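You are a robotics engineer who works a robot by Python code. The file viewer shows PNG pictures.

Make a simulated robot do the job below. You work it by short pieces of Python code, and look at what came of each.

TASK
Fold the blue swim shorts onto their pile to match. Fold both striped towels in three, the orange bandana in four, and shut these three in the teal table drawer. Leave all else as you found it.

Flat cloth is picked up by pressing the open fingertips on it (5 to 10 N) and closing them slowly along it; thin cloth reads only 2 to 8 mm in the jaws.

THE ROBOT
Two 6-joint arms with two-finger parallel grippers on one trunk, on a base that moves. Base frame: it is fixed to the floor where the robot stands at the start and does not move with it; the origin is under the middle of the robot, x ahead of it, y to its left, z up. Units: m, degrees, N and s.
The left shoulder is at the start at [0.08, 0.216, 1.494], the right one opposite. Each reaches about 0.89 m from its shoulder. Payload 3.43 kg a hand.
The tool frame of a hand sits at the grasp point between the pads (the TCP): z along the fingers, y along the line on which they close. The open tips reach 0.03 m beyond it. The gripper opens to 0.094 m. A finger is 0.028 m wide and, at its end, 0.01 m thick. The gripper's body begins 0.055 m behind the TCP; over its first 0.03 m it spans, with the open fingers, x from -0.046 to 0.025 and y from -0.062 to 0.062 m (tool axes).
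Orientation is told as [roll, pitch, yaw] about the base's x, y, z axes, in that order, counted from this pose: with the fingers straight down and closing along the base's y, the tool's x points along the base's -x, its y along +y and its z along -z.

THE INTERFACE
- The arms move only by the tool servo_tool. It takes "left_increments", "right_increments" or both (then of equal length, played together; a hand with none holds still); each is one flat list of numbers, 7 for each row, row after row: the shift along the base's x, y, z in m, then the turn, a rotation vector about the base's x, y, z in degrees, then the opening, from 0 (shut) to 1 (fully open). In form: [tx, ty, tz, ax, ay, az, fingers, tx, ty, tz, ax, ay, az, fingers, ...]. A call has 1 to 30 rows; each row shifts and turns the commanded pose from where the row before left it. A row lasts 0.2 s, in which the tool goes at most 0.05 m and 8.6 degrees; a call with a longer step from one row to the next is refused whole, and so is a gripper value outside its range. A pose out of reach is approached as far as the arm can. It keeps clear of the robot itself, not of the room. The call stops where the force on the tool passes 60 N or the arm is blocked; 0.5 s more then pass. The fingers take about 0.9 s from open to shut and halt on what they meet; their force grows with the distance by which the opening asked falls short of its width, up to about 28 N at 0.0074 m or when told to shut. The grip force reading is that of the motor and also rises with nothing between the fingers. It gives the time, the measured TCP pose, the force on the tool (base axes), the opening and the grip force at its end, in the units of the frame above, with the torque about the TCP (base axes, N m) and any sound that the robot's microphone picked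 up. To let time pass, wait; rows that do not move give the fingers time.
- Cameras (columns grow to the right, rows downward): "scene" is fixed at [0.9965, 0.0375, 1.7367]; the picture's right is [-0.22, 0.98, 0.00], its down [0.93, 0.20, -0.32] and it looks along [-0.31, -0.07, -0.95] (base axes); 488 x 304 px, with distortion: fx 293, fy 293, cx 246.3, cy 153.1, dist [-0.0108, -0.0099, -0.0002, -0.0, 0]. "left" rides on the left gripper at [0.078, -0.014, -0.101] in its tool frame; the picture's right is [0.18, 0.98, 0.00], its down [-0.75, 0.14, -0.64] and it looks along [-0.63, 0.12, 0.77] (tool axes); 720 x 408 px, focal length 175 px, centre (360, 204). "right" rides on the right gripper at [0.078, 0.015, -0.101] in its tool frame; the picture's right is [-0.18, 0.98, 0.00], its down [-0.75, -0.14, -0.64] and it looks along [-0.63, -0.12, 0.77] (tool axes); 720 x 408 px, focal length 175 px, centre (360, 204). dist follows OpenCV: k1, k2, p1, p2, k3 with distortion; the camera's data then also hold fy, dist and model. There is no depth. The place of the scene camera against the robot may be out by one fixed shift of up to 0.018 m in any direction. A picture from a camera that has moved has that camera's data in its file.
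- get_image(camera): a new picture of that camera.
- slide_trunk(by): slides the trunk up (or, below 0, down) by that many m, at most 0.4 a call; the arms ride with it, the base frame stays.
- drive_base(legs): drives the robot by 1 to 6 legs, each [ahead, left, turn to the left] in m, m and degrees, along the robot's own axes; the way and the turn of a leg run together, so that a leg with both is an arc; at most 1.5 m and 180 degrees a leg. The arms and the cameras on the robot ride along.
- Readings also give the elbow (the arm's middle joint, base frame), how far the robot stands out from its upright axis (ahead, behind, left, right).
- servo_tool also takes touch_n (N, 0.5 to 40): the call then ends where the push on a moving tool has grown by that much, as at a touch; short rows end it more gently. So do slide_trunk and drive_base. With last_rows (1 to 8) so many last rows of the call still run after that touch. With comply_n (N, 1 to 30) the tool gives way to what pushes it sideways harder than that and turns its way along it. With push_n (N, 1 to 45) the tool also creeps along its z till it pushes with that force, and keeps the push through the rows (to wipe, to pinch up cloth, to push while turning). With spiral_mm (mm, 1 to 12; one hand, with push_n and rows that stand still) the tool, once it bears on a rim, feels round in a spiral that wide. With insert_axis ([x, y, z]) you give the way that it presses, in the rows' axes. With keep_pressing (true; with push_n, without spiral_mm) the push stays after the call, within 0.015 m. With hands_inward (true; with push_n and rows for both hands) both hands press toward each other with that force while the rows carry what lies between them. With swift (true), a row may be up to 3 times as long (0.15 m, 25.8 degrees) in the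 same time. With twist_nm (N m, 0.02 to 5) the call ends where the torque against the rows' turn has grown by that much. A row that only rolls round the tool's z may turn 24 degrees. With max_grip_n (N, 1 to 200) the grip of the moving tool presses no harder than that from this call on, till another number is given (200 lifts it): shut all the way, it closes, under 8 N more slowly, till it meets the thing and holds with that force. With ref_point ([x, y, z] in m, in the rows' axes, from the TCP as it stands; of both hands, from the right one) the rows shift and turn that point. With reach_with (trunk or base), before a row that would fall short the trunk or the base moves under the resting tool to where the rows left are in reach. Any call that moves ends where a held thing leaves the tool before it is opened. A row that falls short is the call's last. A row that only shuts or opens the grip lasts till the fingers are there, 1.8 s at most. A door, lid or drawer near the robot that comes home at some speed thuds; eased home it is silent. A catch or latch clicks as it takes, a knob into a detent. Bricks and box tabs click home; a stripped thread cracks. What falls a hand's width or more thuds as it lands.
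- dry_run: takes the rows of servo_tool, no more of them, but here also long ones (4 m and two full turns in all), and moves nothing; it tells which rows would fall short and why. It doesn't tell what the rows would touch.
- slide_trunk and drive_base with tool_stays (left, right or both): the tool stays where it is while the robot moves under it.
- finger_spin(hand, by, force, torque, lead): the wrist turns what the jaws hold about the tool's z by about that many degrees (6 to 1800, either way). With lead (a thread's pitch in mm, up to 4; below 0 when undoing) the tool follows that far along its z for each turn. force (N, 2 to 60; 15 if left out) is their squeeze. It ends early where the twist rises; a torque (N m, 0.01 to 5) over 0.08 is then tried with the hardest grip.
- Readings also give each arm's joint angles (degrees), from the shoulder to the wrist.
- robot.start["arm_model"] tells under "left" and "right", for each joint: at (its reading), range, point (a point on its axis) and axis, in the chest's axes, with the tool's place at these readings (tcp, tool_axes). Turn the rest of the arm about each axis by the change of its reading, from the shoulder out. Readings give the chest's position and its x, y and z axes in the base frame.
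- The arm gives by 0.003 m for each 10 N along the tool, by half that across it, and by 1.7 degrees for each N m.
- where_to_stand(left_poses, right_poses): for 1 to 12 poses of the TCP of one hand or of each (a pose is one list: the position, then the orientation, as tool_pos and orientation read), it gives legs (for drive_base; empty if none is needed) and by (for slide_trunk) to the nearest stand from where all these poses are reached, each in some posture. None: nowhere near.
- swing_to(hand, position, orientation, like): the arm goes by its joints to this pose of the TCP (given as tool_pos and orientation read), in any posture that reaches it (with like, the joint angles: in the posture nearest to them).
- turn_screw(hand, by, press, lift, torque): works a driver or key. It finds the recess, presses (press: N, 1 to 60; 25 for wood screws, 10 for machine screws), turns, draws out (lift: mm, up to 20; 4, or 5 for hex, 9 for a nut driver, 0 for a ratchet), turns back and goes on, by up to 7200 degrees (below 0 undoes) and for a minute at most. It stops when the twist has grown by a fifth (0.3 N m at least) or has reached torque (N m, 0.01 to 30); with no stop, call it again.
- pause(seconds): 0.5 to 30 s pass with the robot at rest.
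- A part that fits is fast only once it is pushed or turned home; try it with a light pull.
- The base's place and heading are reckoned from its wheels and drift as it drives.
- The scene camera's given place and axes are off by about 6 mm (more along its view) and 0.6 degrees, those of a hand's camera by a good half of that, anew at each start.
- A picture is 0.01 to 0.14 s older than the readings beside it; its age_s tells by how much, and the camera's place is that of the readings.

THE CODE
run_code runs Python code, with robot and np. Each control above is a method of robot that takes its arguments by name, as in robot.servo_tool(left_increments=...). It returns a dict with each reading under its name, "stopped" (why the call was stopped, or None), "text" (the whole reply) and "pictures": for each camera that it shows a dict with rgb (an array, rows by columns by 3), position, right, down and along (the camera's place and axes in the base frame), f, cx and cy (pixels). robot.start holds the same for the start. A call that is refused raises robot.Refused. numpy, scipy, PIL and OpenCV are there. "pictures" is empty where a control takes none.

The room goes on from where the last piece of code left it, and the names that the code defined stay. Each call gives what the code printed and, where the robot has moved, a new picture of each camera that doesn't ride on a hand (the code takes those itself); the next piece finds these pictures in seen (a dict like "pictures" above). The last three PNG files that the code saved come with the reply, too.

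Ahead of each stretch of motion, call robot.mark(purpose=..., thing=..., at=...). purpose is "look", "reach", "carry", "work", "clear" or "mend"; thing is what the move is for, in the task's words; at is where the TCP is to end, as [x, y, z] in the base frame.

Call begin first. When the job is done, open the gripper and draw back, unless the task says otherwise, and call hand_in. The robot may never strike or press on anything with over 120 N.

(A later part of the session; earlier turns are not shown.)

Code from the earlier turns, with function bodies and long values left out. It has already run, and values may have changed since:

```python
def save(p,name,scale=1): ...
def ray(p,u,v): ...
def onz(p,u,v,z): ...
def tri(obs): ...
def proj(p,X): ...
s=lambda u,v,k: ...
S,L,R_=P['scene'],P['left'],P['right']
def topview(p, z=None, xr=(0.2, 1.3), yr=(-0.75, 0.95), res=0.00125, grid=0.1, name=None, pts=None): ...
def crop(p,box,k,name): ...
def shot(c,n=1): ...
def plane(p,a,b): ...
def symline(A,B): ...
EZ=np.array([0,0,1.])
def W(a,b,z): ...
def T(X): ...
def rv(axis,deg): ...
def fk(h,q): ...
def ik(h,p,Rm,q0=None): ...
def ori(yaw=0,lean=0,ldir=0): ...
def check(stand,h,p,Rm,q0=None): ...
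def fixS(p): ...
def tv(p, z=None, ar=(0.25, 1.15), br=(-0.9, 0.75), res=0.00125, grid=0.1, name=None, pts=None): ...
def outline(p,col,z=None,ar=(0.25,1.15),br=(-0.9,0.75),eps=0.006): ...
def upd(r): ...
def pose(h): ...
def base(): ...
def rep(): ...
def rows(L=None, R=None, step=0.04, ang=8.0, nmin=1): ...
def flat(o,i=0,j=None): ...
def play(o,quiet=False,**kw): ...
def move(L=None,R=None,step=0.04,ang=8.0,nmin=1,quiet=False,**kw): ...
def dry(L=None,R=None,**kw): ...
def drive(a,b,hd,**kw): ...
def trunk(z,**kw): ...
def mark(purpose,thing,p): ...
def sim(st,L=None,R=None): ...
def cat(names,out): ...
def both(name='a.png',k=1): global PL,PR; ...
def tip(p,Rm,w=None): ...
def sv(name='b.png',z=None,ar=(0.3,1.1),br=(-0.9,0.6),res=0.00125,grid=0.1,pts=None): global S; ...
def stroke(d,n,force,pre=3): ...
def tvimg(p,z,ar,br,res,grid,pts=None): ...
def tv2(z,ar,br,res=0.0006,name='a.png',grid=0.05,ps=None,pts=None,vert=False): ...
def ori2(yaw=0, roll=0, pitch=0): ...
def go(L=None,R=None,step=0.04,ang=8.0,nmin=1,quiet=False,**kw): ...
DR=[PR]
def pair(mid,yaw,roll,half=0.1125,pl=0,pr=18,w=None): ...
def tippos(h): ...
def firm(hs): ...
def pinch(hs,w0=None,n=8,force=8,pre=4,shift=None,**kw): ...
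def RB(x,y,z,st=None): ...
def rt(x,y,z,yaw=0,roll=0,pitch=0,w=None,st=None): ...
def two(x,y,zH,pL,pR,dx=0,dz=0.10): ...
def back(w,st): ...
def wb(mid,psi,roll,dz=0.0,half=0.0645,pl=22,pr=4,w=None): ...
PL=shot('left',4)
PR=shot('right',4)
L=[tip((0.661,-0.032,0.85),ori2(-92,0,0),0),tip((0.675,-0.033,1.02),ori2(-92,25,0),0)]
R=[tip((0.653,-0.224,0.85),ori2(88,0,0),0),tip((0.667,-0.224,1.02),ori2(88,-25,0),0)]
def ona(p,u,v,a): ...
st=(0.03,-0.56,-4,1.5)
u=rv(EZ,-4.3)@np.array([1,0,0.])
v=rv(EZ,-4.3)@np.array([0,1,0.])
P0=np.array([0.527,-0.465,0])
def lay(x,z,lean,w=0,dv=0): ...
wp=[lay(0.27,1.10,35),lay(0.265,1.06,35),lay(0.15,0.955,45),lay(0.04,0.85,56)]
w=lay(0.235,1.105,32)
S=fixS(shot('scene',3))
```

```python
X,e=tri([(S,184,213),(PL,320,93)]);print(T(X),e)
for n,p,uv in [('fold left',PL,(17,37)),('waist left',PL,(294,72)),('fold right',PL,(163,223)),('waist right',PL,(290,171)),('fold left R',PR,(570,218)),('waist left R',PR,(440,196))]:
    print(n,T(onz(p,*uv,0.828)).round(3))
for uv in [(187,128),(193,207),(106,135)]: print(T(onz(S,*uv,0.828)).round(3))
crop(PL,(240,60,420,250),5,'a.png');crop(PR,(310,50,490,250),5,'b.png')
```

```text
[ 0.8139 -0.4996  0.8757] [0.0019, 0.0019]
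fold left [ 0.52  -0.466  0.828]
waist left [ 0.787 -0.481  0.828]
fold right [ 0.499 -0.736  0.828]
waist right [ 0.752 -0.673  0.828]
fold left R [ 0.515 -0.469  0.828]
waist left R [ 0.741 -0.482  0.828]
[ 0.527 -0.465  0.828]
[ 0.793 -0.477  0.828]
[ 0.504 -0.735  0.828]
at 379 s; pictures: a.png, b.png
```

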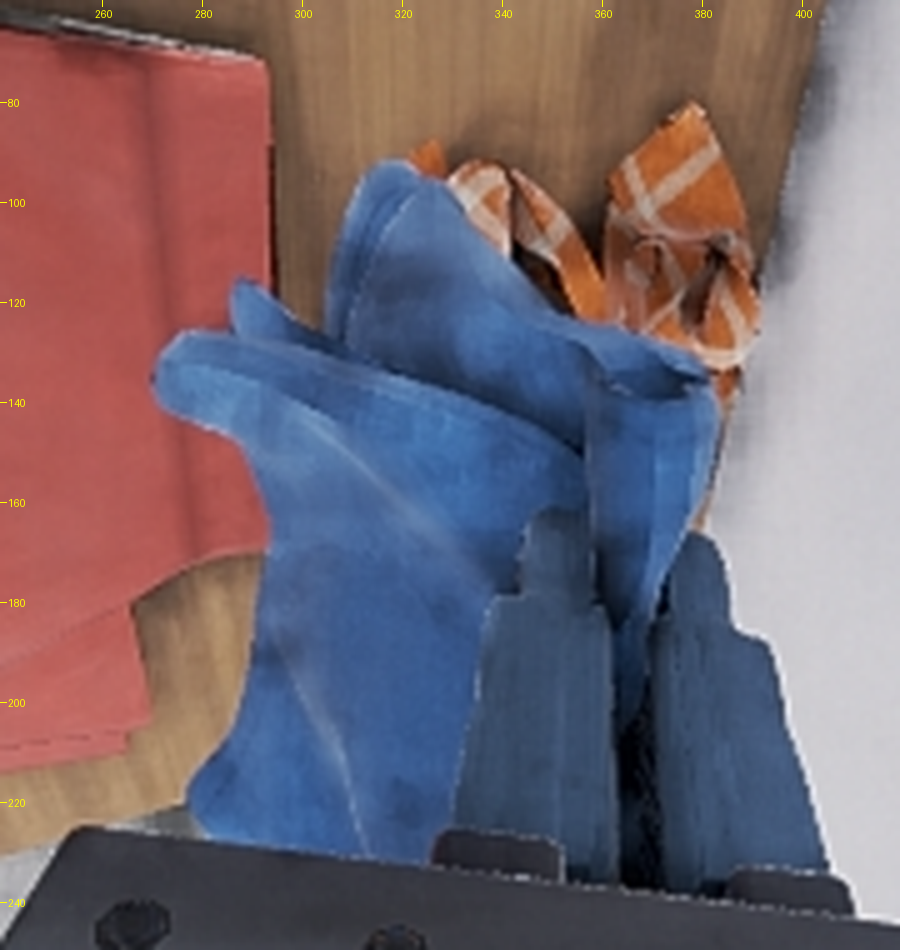

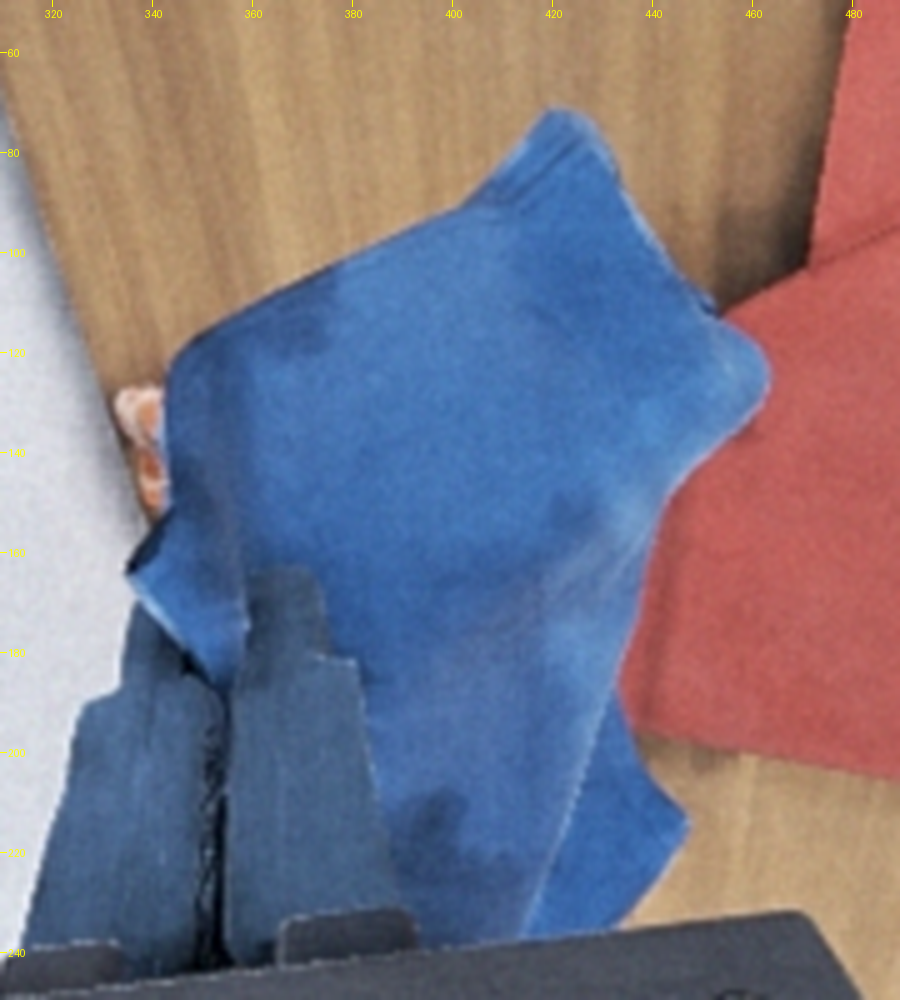

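```python
for n,p,uv in [('inner1',PL,(271,135)),('inner2',PL,(287,116)),('mid',PL,(293,175)),('wave',PL,(277,218)),('wave',PR,(463,125)),('inner',PR,(447,213)),('outer',PR,(422,72))]:
    print(n,[T(onz(p,*uv,z)).round(3) for z in (0.92,0.94,0.96)])
print(T(tri([(PL,271,135),(PR,447,213)])[0]),tri([(PL,271,135),(PR,447,213)])[1])
print(T(tri([(PL,277,218),(PR,463,125)])[0]),tri([(PL,277,218),(PR,463,125)])[1])
X,e=tri([(S,184,238),(PL,338,93)]);print('bandana',T(X),e)
X,e=tri([(S,187,232),(PL,326,88)]);print('bandana',T(X),e)
```

```text
inner1 [array([ 0.717, -0.547,  0.92 ]), array([ 0.715, -0.539,  0.94 ]), array([ 0.712, -0.531,  0.96 ])]
inner2 [array([ 0.744, -0.522,  0.92 ]), array([ 0.74 , -0.515,  0.94 ]), array([ 0.736, -0.509,  0.96 ])]
mid [array([ 0.739, -0.624,  0.92 ]), array([ 0.735, -0.61 ,  0.94 ]), array([ 0.731, -0.597,  0.96 ])]
wave [array([ 0.693, -0.721,  0.92 ]), array([ 0.692, -0.7  ,  0.94 ]), array([ 0.691, -0.68 ,  0.96 ])]
wave [array([ 0.694, -0.682,  0.92 ]), array([ 0.691, -0.689,  0.94 ]), array([ 0.689, -0.695,  0.96 ])]
inner [array([ 0.707, -0.513,  0.92 ]), array([ 0.704, -0.531,  0.94 ]), array([ 0.701, -0.549,  0.96 ])]
outer [array([ 0.748, -0.755,  0.92 ]), array([ 0.742, -0.756,  0.94 ]), array([ 0.735, -0.758,  0.96 ])]
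[ 0.7084 -0.536   0.9459] [0.0054, 0.0054]
[ 0.6911 -0.6916  0.9484] [0.0007, 0.0007]
bandana [ 0.8792 -0.5162  0.8142] [0.0015, 0.0015]
bandana [ 0.8611 -0.5105  0.792 ] [0.0002, 0.0002]
at 379 s; pictures: none, as the robot has not moved
```

```python
wp=[lay(0.29,1.095,48,0,0.003),lay(0.285,1.065,48,0,0.003),lay(0.222,0.995,48,0,0.003)]
go([w[0] for w in wp],[w[1] for w in wp],step=0.018,ang=6)
both('h.png',1)
S=fixS(shot('scene',3)); crop(S,(70,90,250,260),6,'c.png')
print(tippos('left'),tippos('right'))
```

```text
t 383.8 stopped: None base [ 0.029 -0.558 -3.95   1.499]
  left [ 0.7227 -0.5102  1.0153] z [ 0.74 -0.05 -0.67] y [ 0.67 -0.05  0.74] F [3.5 2.  0.6] w 0.0097 g 23.5 q [-15.  19.   0.  75. -15. -48. -70.]
  right [ 0.7076 -0.7033  1.0158] z [ 0.74 -0.05 -0.67] y [-0.67  0.05 -0.74] F [1.  0.7 0.6] w 0.0079 g 19.5 q [-14.  18.   0.  77. -15. -48. -70.]
  > left joints allow a turn about the tool's z of: [100.0, -240.0]
  > right joints allow a turn about the tool's z of: [240.0, -100.0]
[ 0.745  -0.5118  0.9953] [ 0.7298 -0.7049  0.9958]
at 384 s; pictures: scene, h.png, c.png
```

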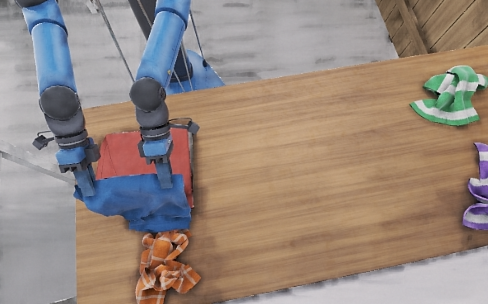

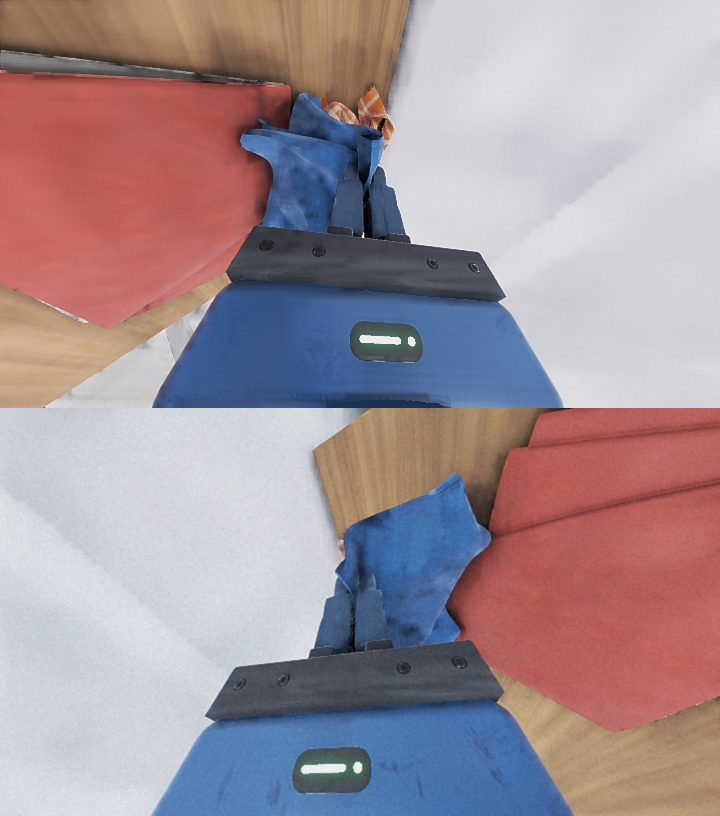

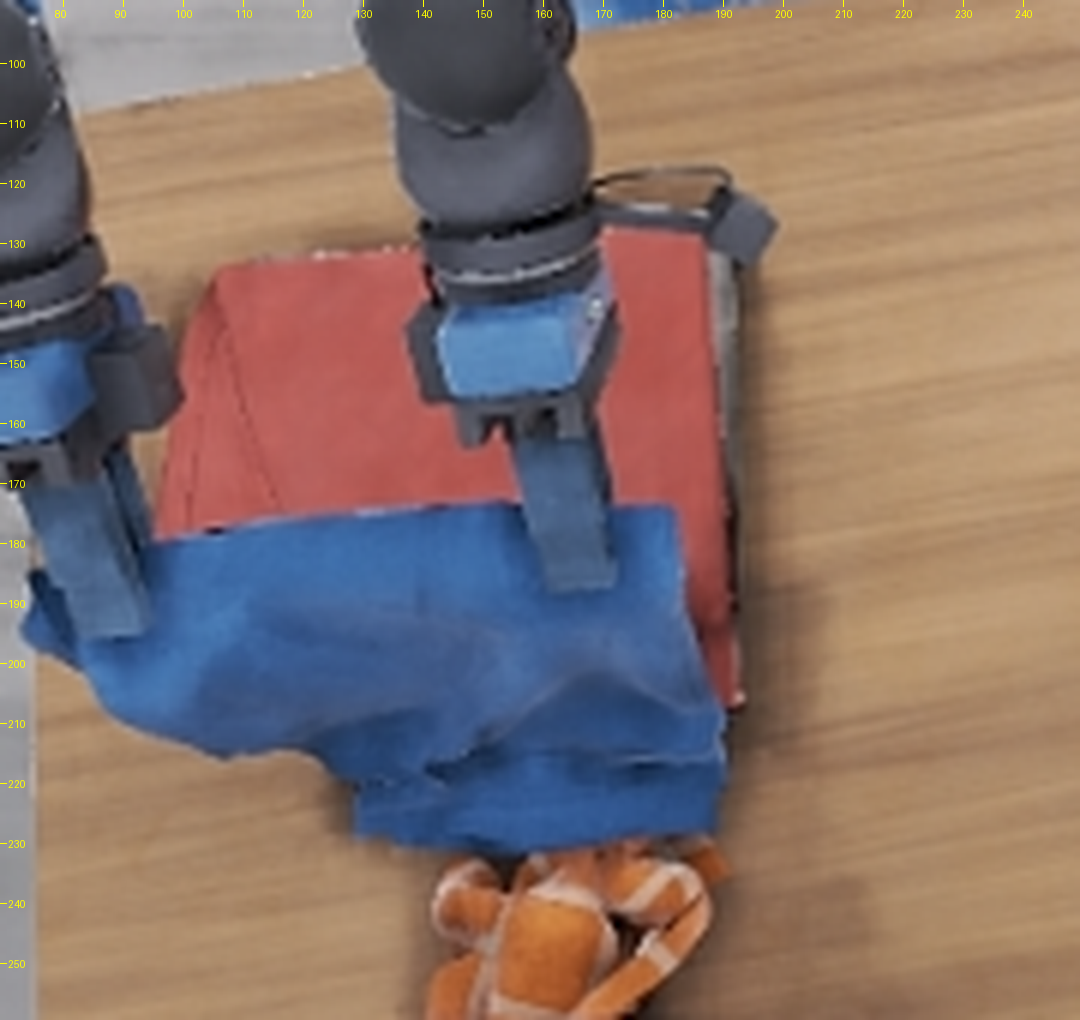

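```python
wp=[lay(0.195,0.982,49,0,0.004),lay(0.125,0.962,51,0,0.005)]
go([w[0] for w in wp],[w[1] for w in wp],step=0.018,ang=6)
both('h.png',1)
S=fixS(shot('scene',3)); crop(S,(70,90,250,260),6,'c.png')
print(tippos('left'),tippos('right'))
```

```text
t 385.9 stopped: None base [ 0.029 -0.558 -3.95   1.499]
  left [ 0.6267 -0.5004  0.9804] z [ 0.78 -0.05 -0.63] y [ 0.63 -0.05  0.78] F [3.8 2.  1. ] w 0.0097 g 22.9 q [-19.   2.   0.  89. -21. -44. -63.]
  right [ 0.6121 -0.6928  0.9811] z [ 0.78 -0.06 -0.63] y [-0.63  0.05 -0.78] F [ 1.5 -1.1  2.3] w 0.0079 g 19.7 q [-19.   2.   0.  90. -22. -45. -60.]
  > left joints allow a turn about the tool's z of: [110.0, -230.0]
  > right joints allow a turn about the tool's z of: [230.0, -110.0]
[ 0.65   -0.502   0.9616] [ 0.6354 -0.6946  0.9623]
at 386 s; pictures: scene, h.png, c.png
```

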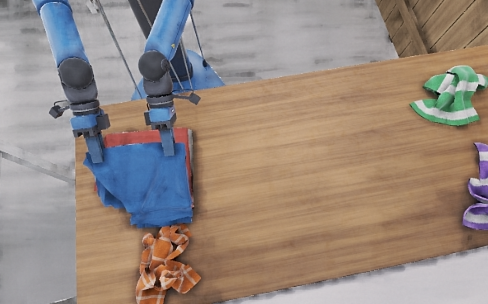

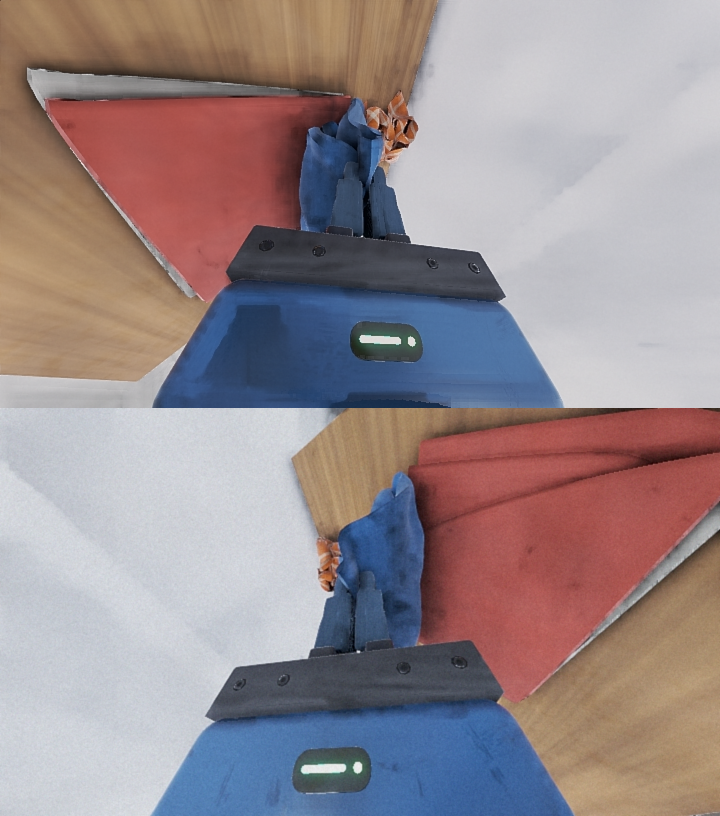

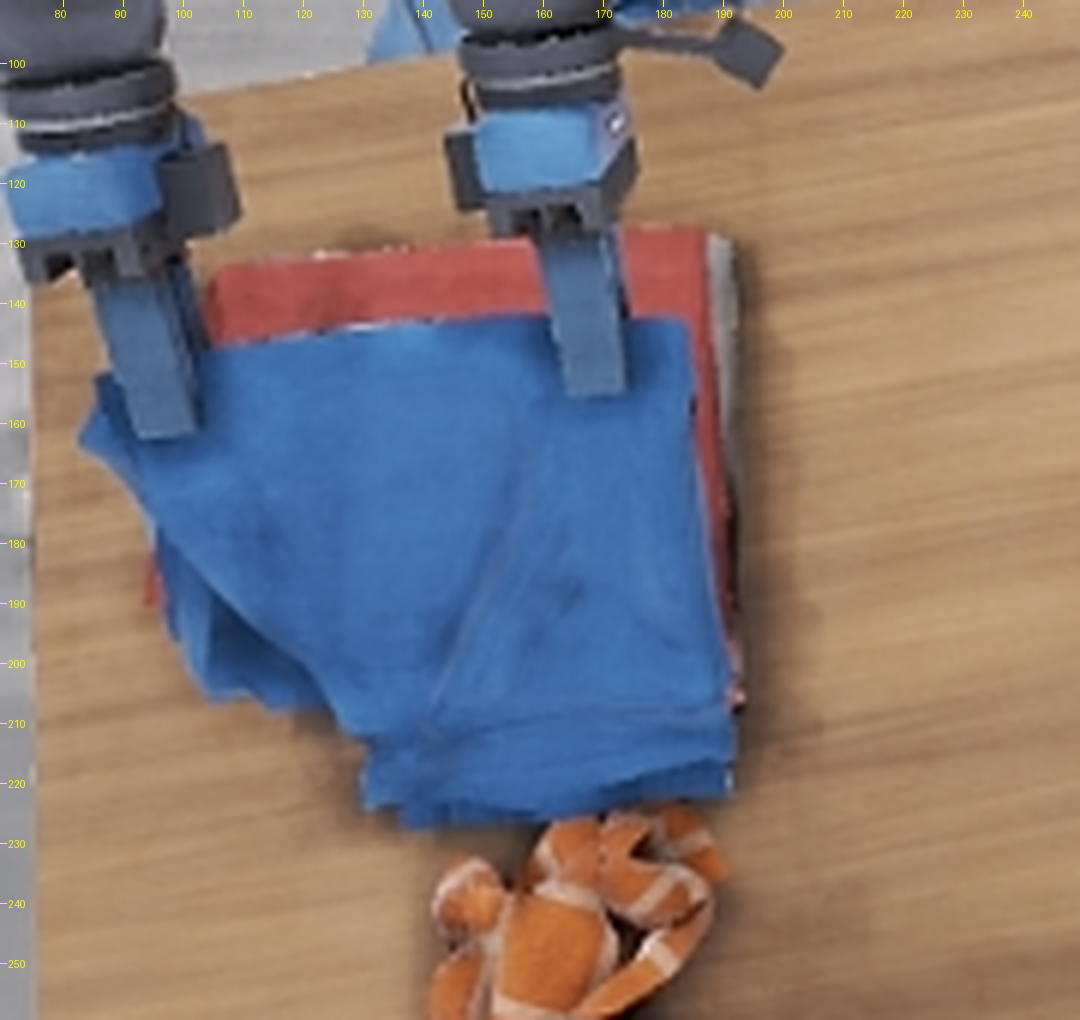

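```python
wp=[lay(0.075,0.905,54,0,0.006),lay(0.036,0.852,57,0,0.006)]
go([w[0] for w in wp],[w[1] for w in wp],step=0.018,ang=6)
both('h.png',1)
S=fixS(shot('scene',3)); crop(S,(70,90,250,260),6,'c.png')
print(tippos('left'),tippos('right'))
```

```text
t 389.1 stopped: None base [ 0.029 -0.558 -3.95   1.499]
  left [ 0.5356 -0.4921  0.8682] z [ 0.83 -0.07 -0.55] y [ 0.55 -0.04  0.83] F [4.2 3.2 3.5] w 0.0094 g 22.8 q [-25.  -7.   0.  75. -56. -24. -22.]
  right [ 0.5202 -0.6853  0.8689] z [ 0.83 -0.06 -0.55] y [-0.55  0.04 -0.84] F [0.8 0.2 3.9] w 0.0079 g 19.0 q [-27.  -7.   0.  75. -59. -27. -18.]
  > left joints allow a turn about the tool's z of: [150.0, -190.0]
  > right joints allow a turn about the tool's z of: [190.0, -150.0]
[ 0.5605 -0.4941  0.8516] [ 0.5452 -0.6872  0.8524]
at 389 s; pictures: scene, h.png, c.png
```

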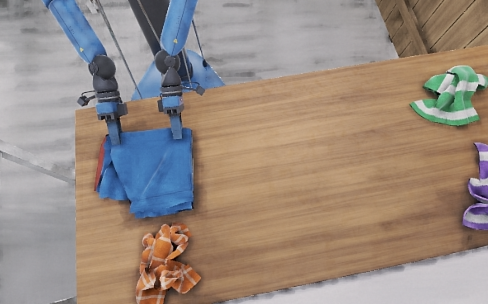

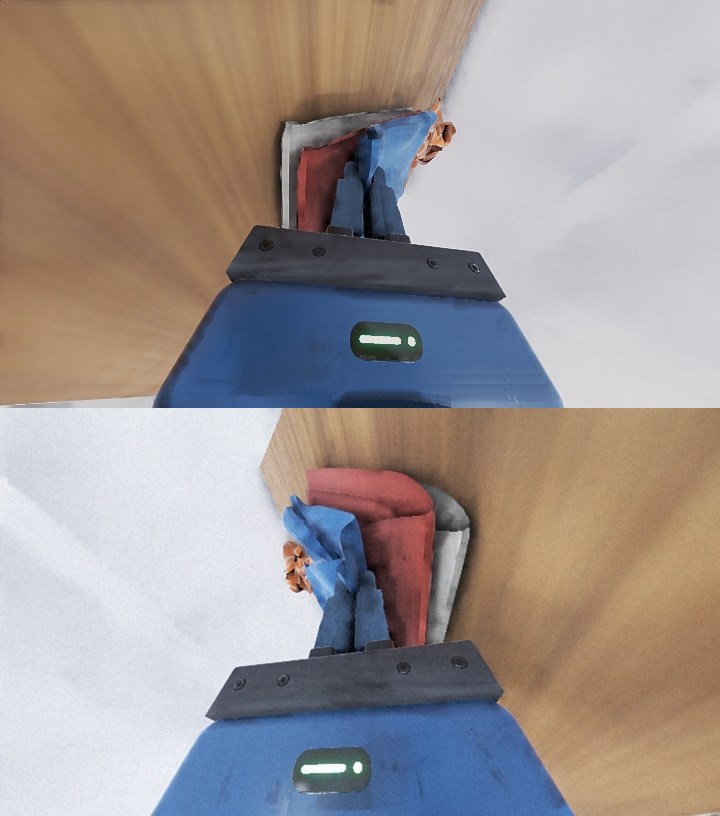

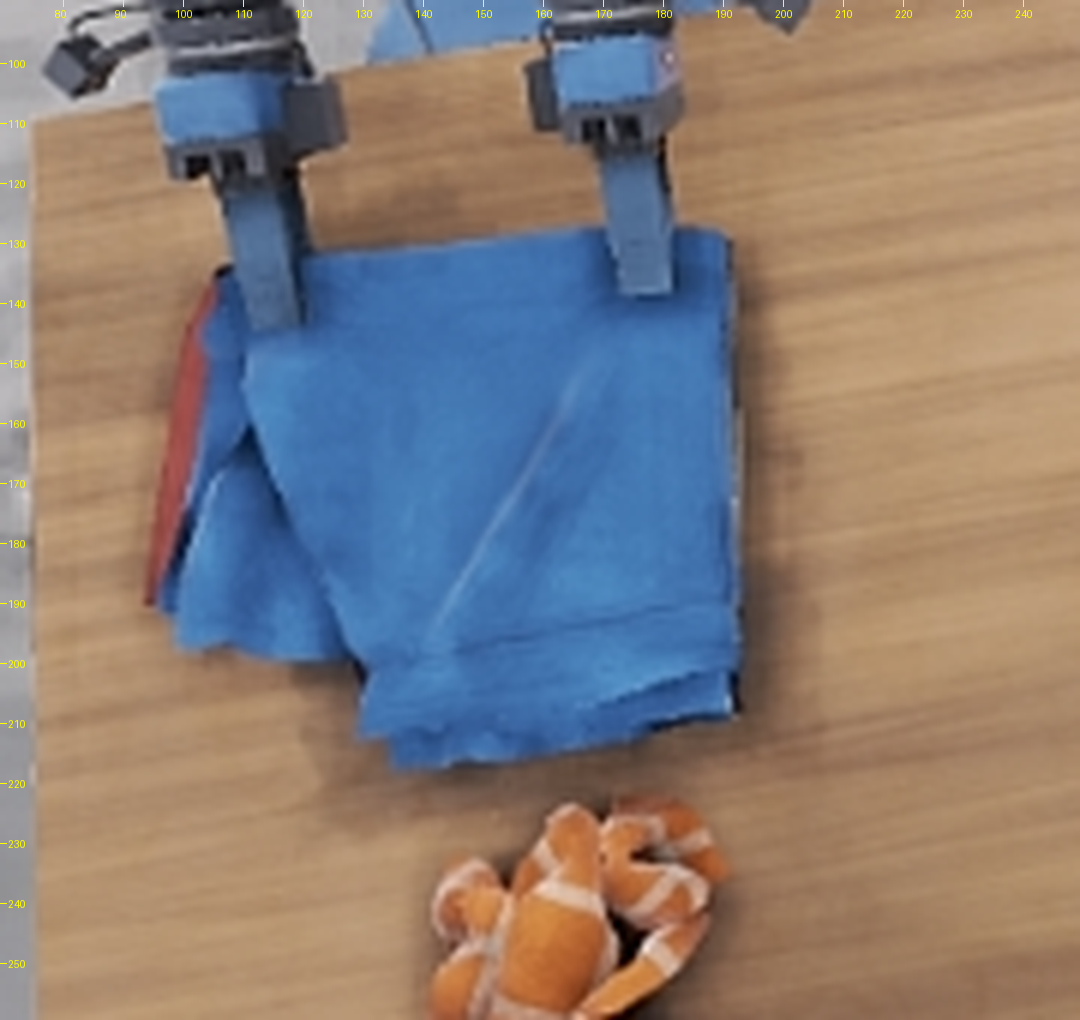

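```python
mark('clear','blue swim shorts',(0.48,-0.5,0.95))
wp=[lay(0.033,0.851,57,0.009,0.002),lay(0.038,0.860,57,0.03,0.002),lay(-0.02,0.868,55,0.032,0.002),lay(-0.03,0.93,50,0.04,0.002)]
go([w[0] for w in wp],[w[1] for w in wp],step=0.018,ang=6,nmin=3)
both('h.png',1)
S=fixS(shot('scene',3)); crop(S,(70,90,250,260),6,'c.png')
```

```text
t 393.5 stopped: None base [ 0.029 -0.558 -3.95   1.499]
  left [ 0.4716 -0.4923  0.9492] z [ 0.77 -0.06 -0.64] y [ 0.64 -0.05  0.77] F [2.4 3.6 1.1] w 0.0403 g 0.1 q [-31. -19.   0. 104. -34. -44. -44.]
  right [ 0.4583 -0.6847  0.9486] z [ 0.76 -0.05 -0.64] y [-0.64  0.04 -0.76] F [-0.1 -1.  -0.1] w 0.041 g 0.0 q [-31. -19.   0. 104. -34. -45. -43.]
  > left joints allow a turn about the tool's z of: [130.0, -210.0]
  > right joints allow a turn about the tool's z of: [210.0, -130.0]
at 394 s; pictures: scene, h.png, c.png
```

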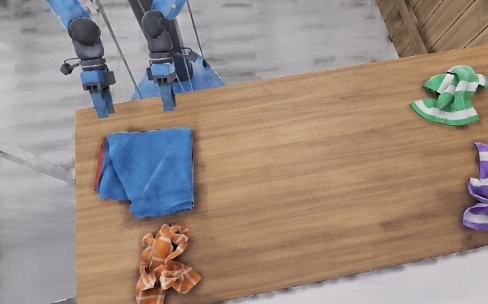

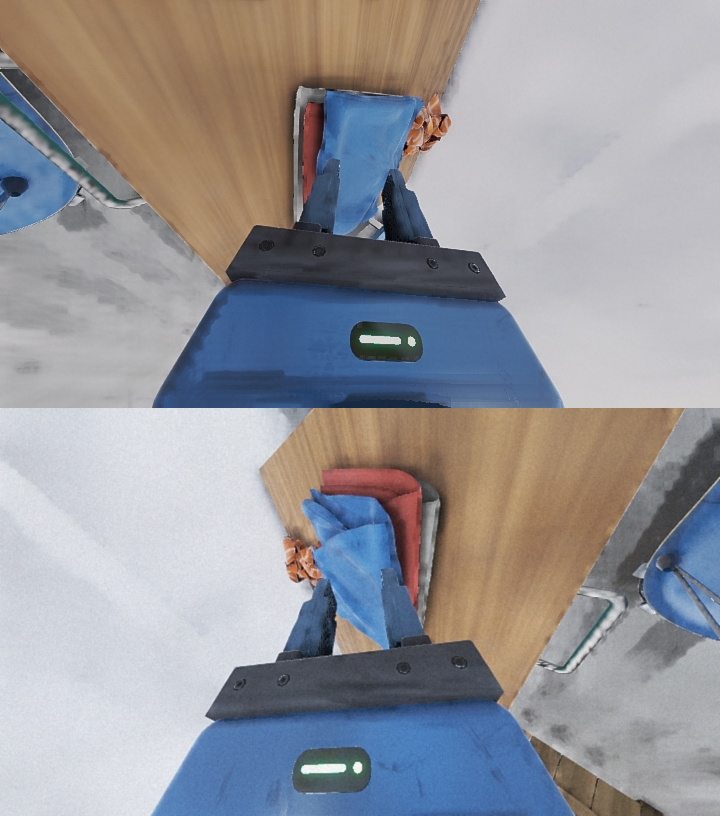

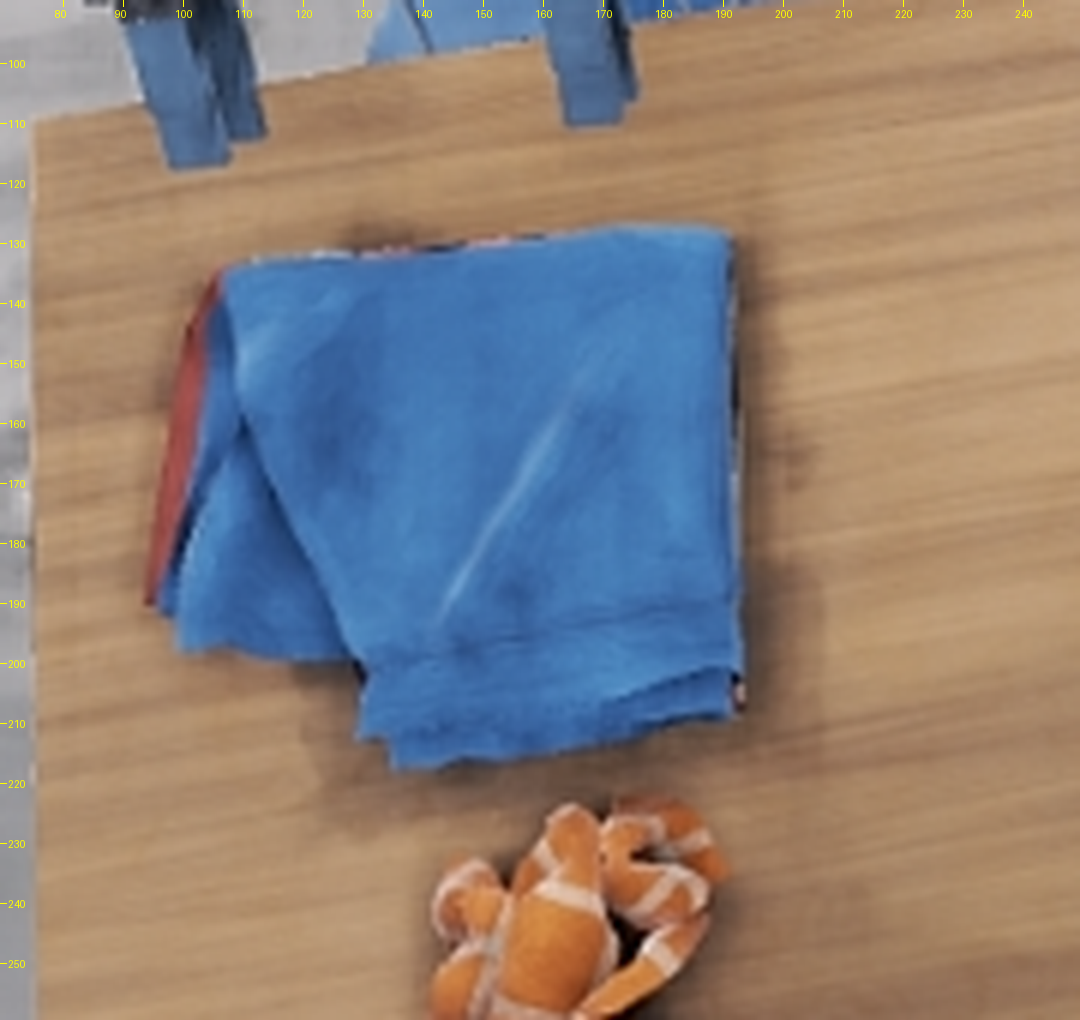

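```python
PL=shot('left',4);PR=shot('right',4);S=fixS(shot('scene',6))
HD=(PL,PR)
crop(PL,(0,40,200,260),5,'a.png');crop(PR,(500,130,720,330),5,'b.png');crop(S,(390,50,488,245),6,'c.png')
```

```text
at 394 s; pictures: a.png, b.png, c.png
```

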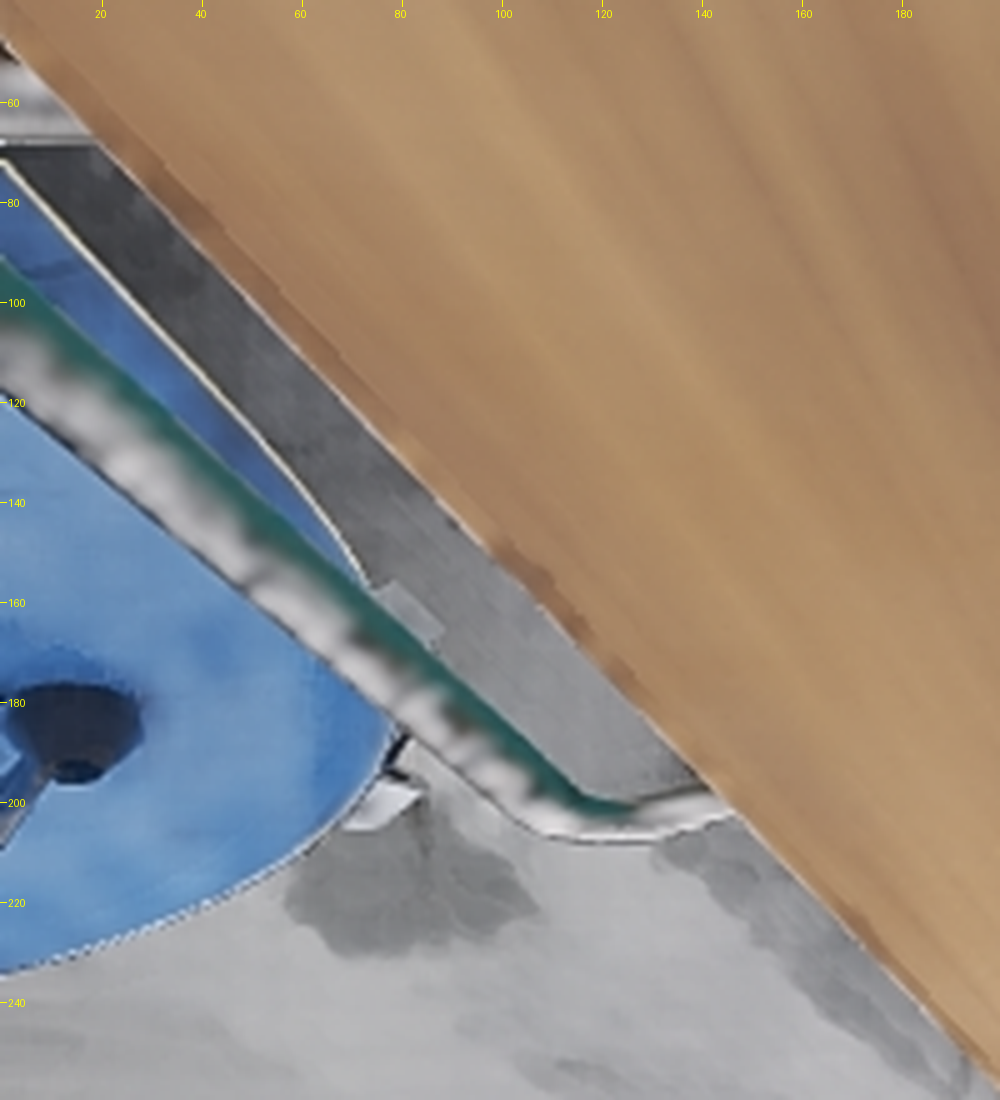

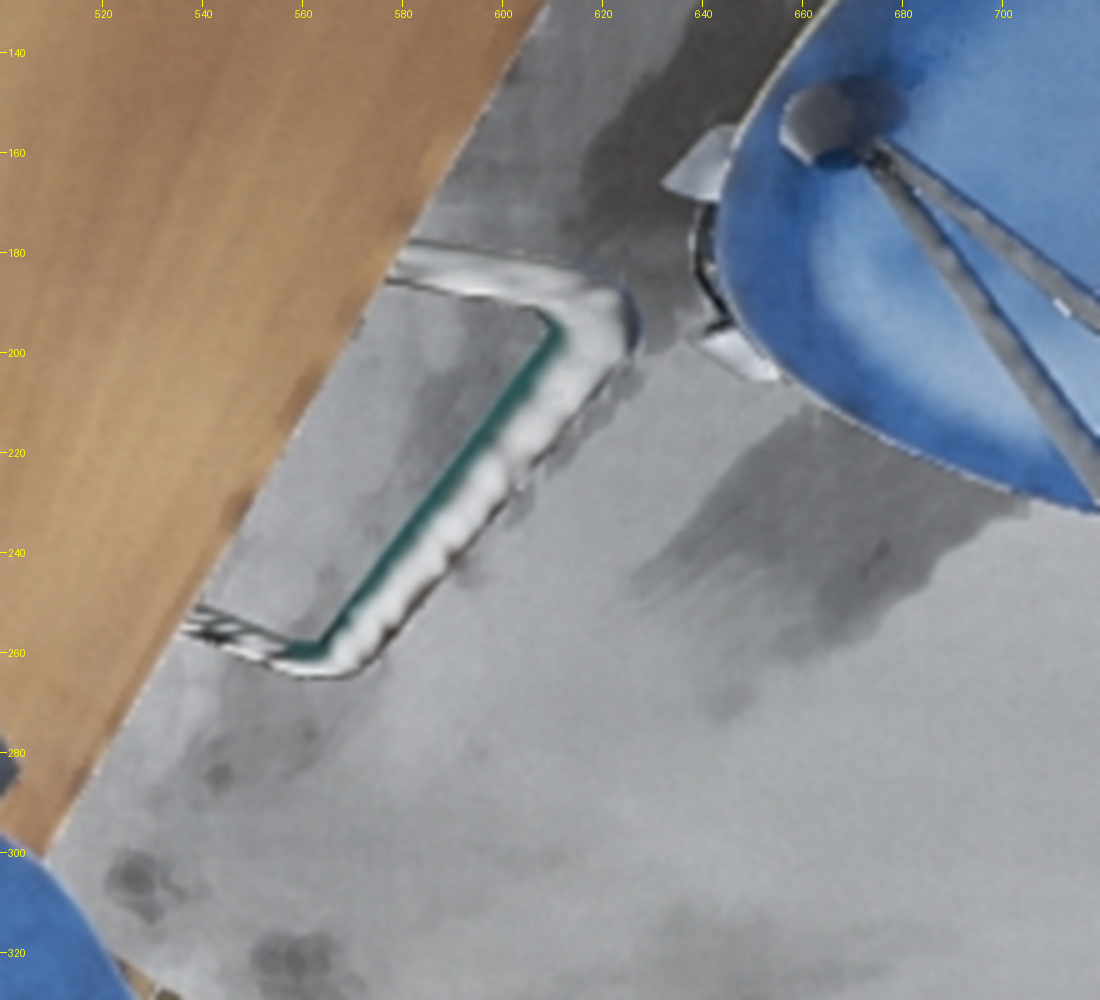

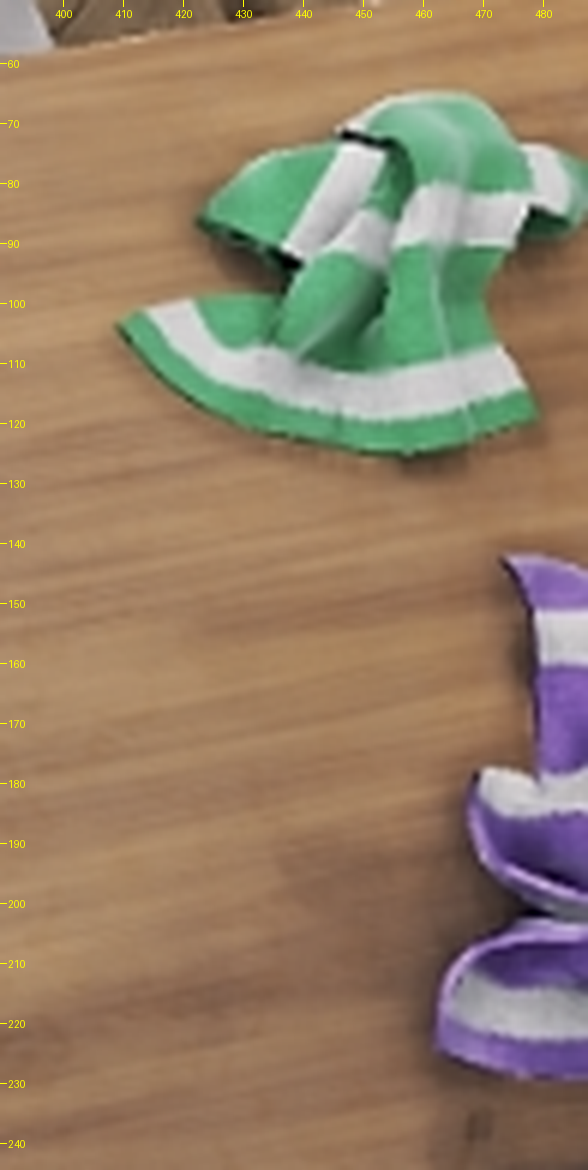

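```python
X,e=tri([(PL,114,203),(PR,619,192)]);print('right end',T(X),e)
zH=T(X)[2]
print('left end',T(onz(PR,566,261,zH)),'bar L',T(onz(PL,0,105,zH)),'post L',T(onz(PL,10,59,zH)),'post R',T(onz(PL,142,200,zH)),T(onz(PR,580,182,zH)),T(onz(PR,538,254,zH)))
print('bar edges',T(onz(PL,40,126,zH)),T(onz(PL,40,150,zH)))
print('edge',T(onz(PL,80,128,0.8)),T(onz(PL,160,217,0.8)),T(onz(PR,580,180,0.8)),T(onz(PR,520,280,0.8)))
save(DR[0],'a.png',2); save(R_,'b.png',2)
print(robot.start['text'][:3000])
```

```text
right end [ 0.3313 -0.5879  0.6991] [0.0003, 0.0003]
left end [ 0.3306 -0.4581  0.6991] bar L [ 0.3308 -0.4828  0.6991] post L [ 0.3536 -0.4544  0.6991] post R [ 0.3515 -0.5952  0.6991] [ 0.3612 -0.5918  0.6991] [ 0.3605 -0.449   0.6991]
bar edges [ 0.3375 -0.4999  0.6991] [ 0.3257 -0.5187  0.6991]
edge [ 0.367  -0.4729  0.8   ] [ 0.365  -0.5554  0.8   ] [ 0.3638 -0.6483  0.8   ] [ 0.3648 -0.4932  0.8   ]
time_s: 0.0
left_tool_pos: [0.4555, 0.2508, 0.9679]
left_orientation: [0.0, -0.1, 0.1]
left_contact_force: [0.0, 0.0, 0.0]
left_wrist_torque: [0.0, 0.0, 0.0]
left_grip_width: 0.094
left_finger_force: 0.1
left_joint angles: [5.4, 3.5, 0.0, 100.1, 0.1, -103.5, -5.3]
left_elbow: [0.139, 0.221, 1.135]
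right_tool_pos: [0.4068, -0.2155, 1.0162]
right_orientation: [0.0, 0.1, 0.1]
right_contact_force: [0.0, 0.0, 0.0]
right_wrist_torque: [0.0, 0.0, 0.0]
right_grip_width: 0.094
right_finger_force: 0.1
right_joint angles: [0.0, -2.6, 0.0, 115.8, 0.0, -113.3, 0.0]
right_elbow: [0.1, -0.216, 1.13]
trunk travel left (down, up): [-0.825, 0.015]
robot x, y, heading: [0.0029, -0.0, -0.0]
stands out: [0.5, 0.33, 0.31, 0.3]
chest position: [0.0003, 0.0, 1.4938]
chest axes: [[1.0, 0.0, -0.0002], [0.0, 1.0, 0.0], [0.0002, 0.0, 1.0]]
at 394 s; pictures: a.png, b.png
```

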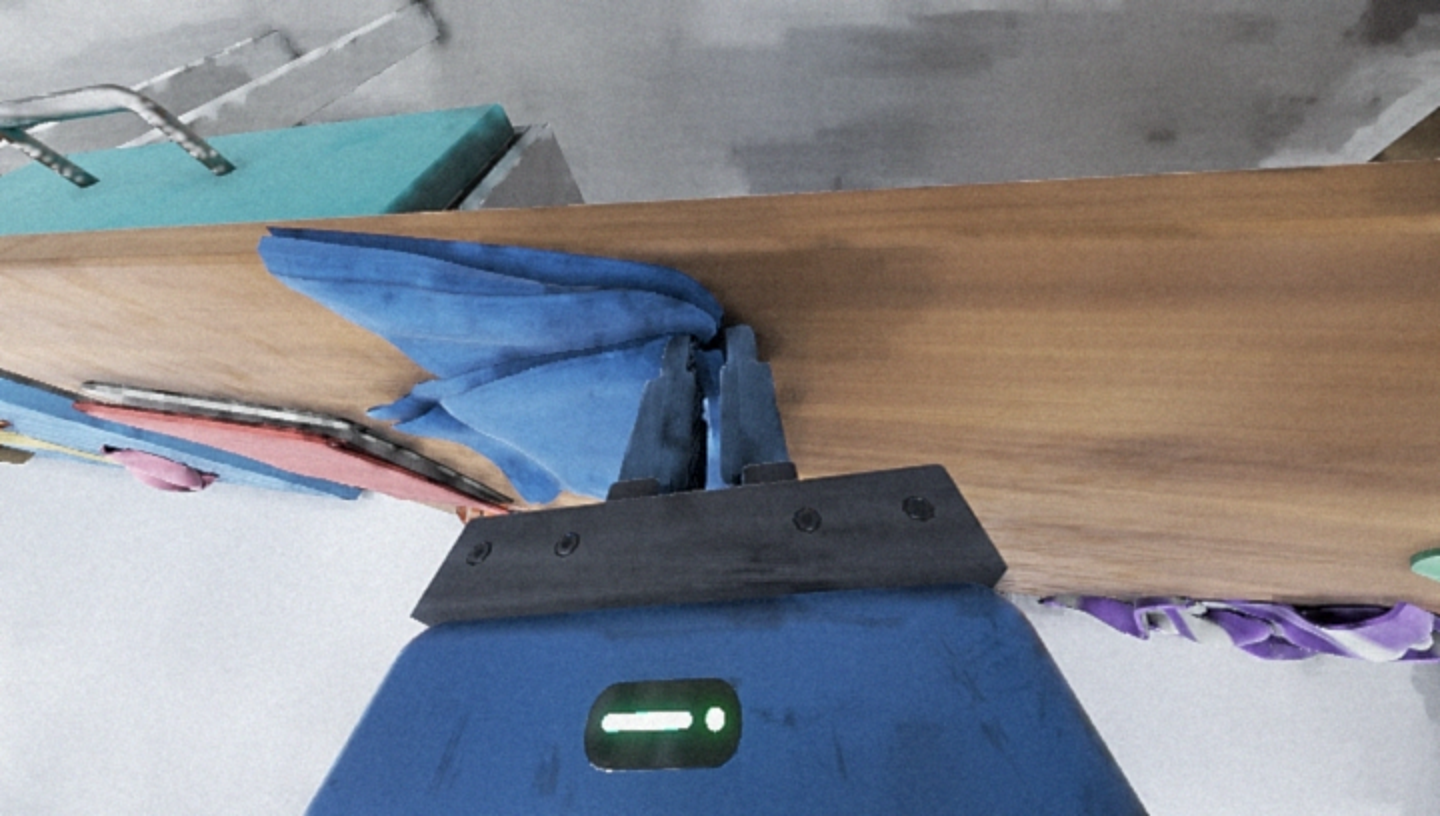

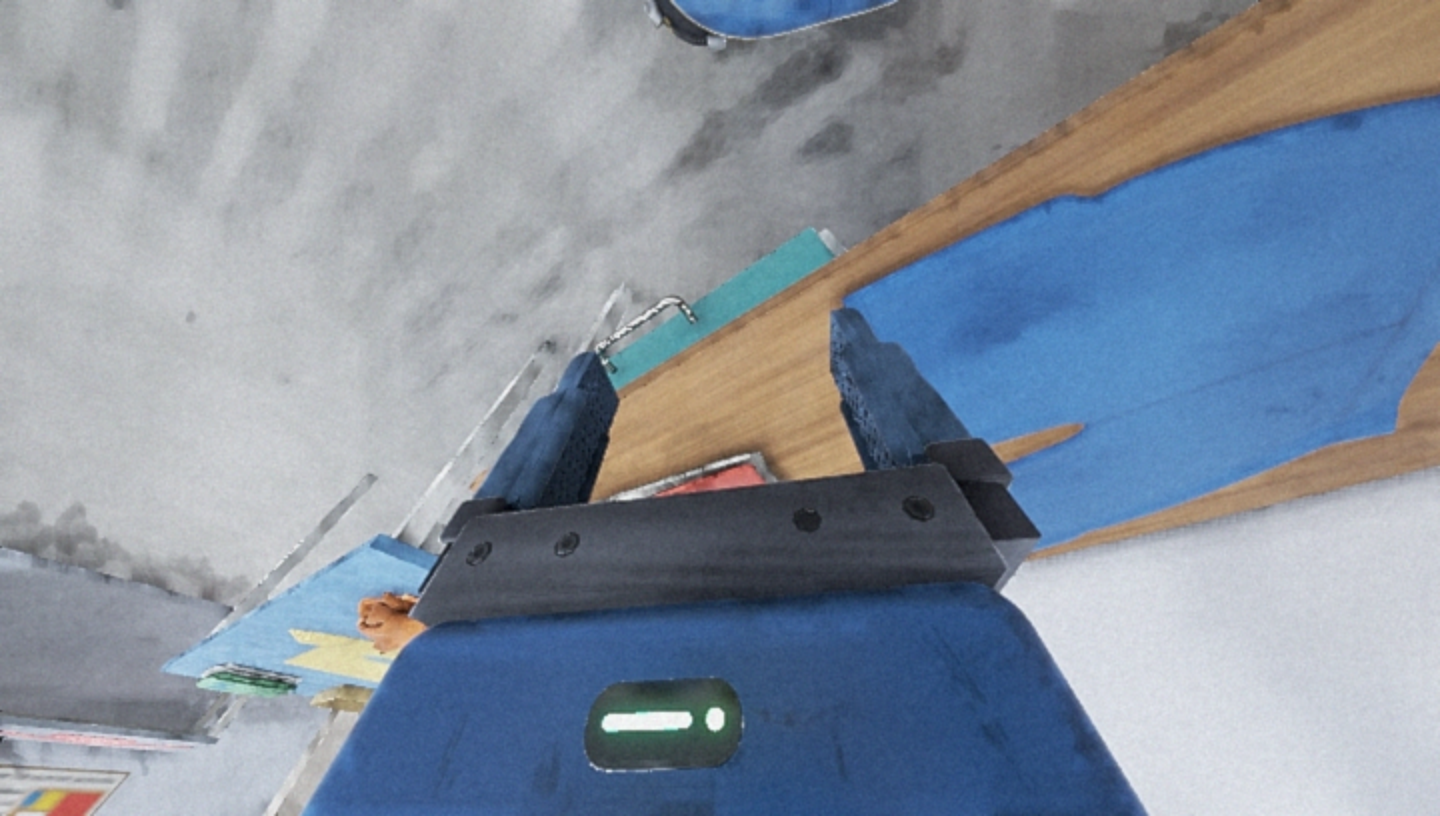

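```python
p=DR[0]
print(T(np.array(p['position'])))
f1=T(onz(p,113,85,0.699));f2=T(onz(p,44,91,0.699));print(f1,f2)
f3=T(onz(R_,347,160,0.699));print(f3)
for a in (0.375,0.385,0.395):
    print(a,ona(p,240,54,a).round(3),ona(p,192,105,a).round(3),ona(R_,405,114,a).round(3))
```

```text
[ 0.3035 -0.0802  0.9038]
[ 0.379  -0.4597  0.699 ] [ 0.3789 -0.6028  0.699 ]
[ 0.3761 -0.4516  0.699 ]
0.375 [ 0.375 -0.283  0.653] [ 0.375 -0.271  0.766] [ 0.375 -0.279  0.646]
0.385 [ 0.385 -0.311  0.618] [ 0.385 -0.297  0.747] [ 0.385 -0.277  0.614]
0.395 [ 0.395 -0.339  0.583] [ 0.395 -0.324  0.728] [ 0.395 -0.274  0.582]
at 394 s; pictures: none, as the robot has not moved
```

```python
HB=np.array([0.331,-0.523,0.699])
def hpose(pull=0,back_=0.008,w=None,lean=52,yaw=0):
    Rm=ori2(90,-lean,0); Rm=rv(Rm[:,1],yaw)@Rm
    return (HB+[-pull,0,0]-back_*Rm[:,2],Rm,w)
print(hpose(yaw=12)[1][:,2],hpose(yaw=-12)[1][:,2])
for st,yaw in [((-0.33,-0.22,-12,1.29),0),((-0.31,-0.12,-22,1.26),12),((-0.31,-0.12,-22,1.26),-12)]:
    print(st,yaw); sim(st,None,[hpose(0,0.07,yaw=yaw),hpose(0,yaw=yaw),hpose(0.15,yaw=yaw),hpose(0.3,yaw=yaw),hpose(0.36,yaw=yaw),hpose(0.33,0.06,yaw=yaw)])
```

```text
[ 0.7708 -0.2079 -0.6022] [ 0.7708  0.2079 -0.6022]
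(-0.33, -0.22, -12, 1.29) 0
right [ 0.276 -0.523  0.742] [  -2.   11.    0.   72.   15.  -33. -109.] err 0.0 elbow [-0.19 -0.47  0.94]
right [ 0.325 -0.523  0.704] [  -3.   24.    0.   46.   22.  -20. -117.] err 0.0 elbow [-0.12 -0.48  0.97]
right [ 0.175 -0.523  0.704] [   2.   -4.    0.   83.   22.  -30. -118.] err 0.0 elbow [-0.28 -0.45  0.93]
right [ 0.025 -0.523  0.704] [  13.  -25.    0.  101.   39.  -32. -141.] err 0.0 elbow [-0.41 -0.4   0.95]
right [-0.035 -0.523  0.704] [  25.  -33.    0.  104.   51.  -38. -159.] err 0.0 elbow [-0.43 -0.35  0.97]
right [-0.046 -0.523  0.736] [  28.  -36.    0.  112.   48.  -43. -157.] err 0.0 elbow [-0.44 -0.33  0.97]
(-0.31, -0.12, -22, 1.26) 12
right [ 0.277 -0.508  0.741] [ -7.  16.   0.  70.  -0. -33. -99.] err 0.0 elbow [-0.18 -0.38  0.92]
right [ 0.325 -0.521  0.704] [ -7.  30.   0.  42.  -0. -18. -99.] err 0.0 elbow [-0.11 -0.4   0.96]
right [ 0.175 -0.521  0.704] [  -1.    1.    0.   82.    9.  -31. -111.] err 0.0 elbow [-0.27 -0.37  0.9 ]
right [ 0.025 -0.521  0.704] [  13.  -19.    0.  102.   29.  -35. -136.] err 0.0 elbow [-0.39 -0.3   0.91]
right [-0.035 -0.521  0.704] [  24.  -26.    0.  106.   41.  -39. -153.] err 0.0 elbow [-0.41 -0.26  0.92]
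right [-0.045 -0.511  0.735] [  24.  -30.    0.  114.   38.  -42. -149.] err 0.0 elbow [-0.42 -0.24  0.93]
(-0.31, -0.12, -22, 1.26) -12
right [ 0.277 -0.538  0.741] [   6.   24.    0.   58.   47.  -48. -145.] err 0.0 elbow [-0.15 -0.44  0.95]
right [ 0.325 -0.525  0.704] [   2.   44.    0.   15.   69.  -33. -172.] err 0.0007 elbow [-0.06 -0.46  1.02]
right [ 0.175 -0.525  0.704] [  11.    8.    0.   74.   49.  -52. -149.] err 0.0 elbow [-0.24 -0.4   0.91]
right [ 0.025 -0.525  0.704] [  28.  -10.    0.   94.   52.  -66. -160.] err 0.0 elbow [-0.33 -0.33  0.9 ]
right [-0.035 -0.525  0.704] [  38.  -15.    0.   99.   53.  -74. -167.] err 0.0 elbow [-0.35 -0.3   0.9 ]
right [-0.045 -0.535  0.735] [  42.  -16.    0.  105.   53.  -80. -165.] err 0.0 elbow [-0.34 -0.29  0.9 ]
at 394 s; pictures: none, as the robot has not moved
```

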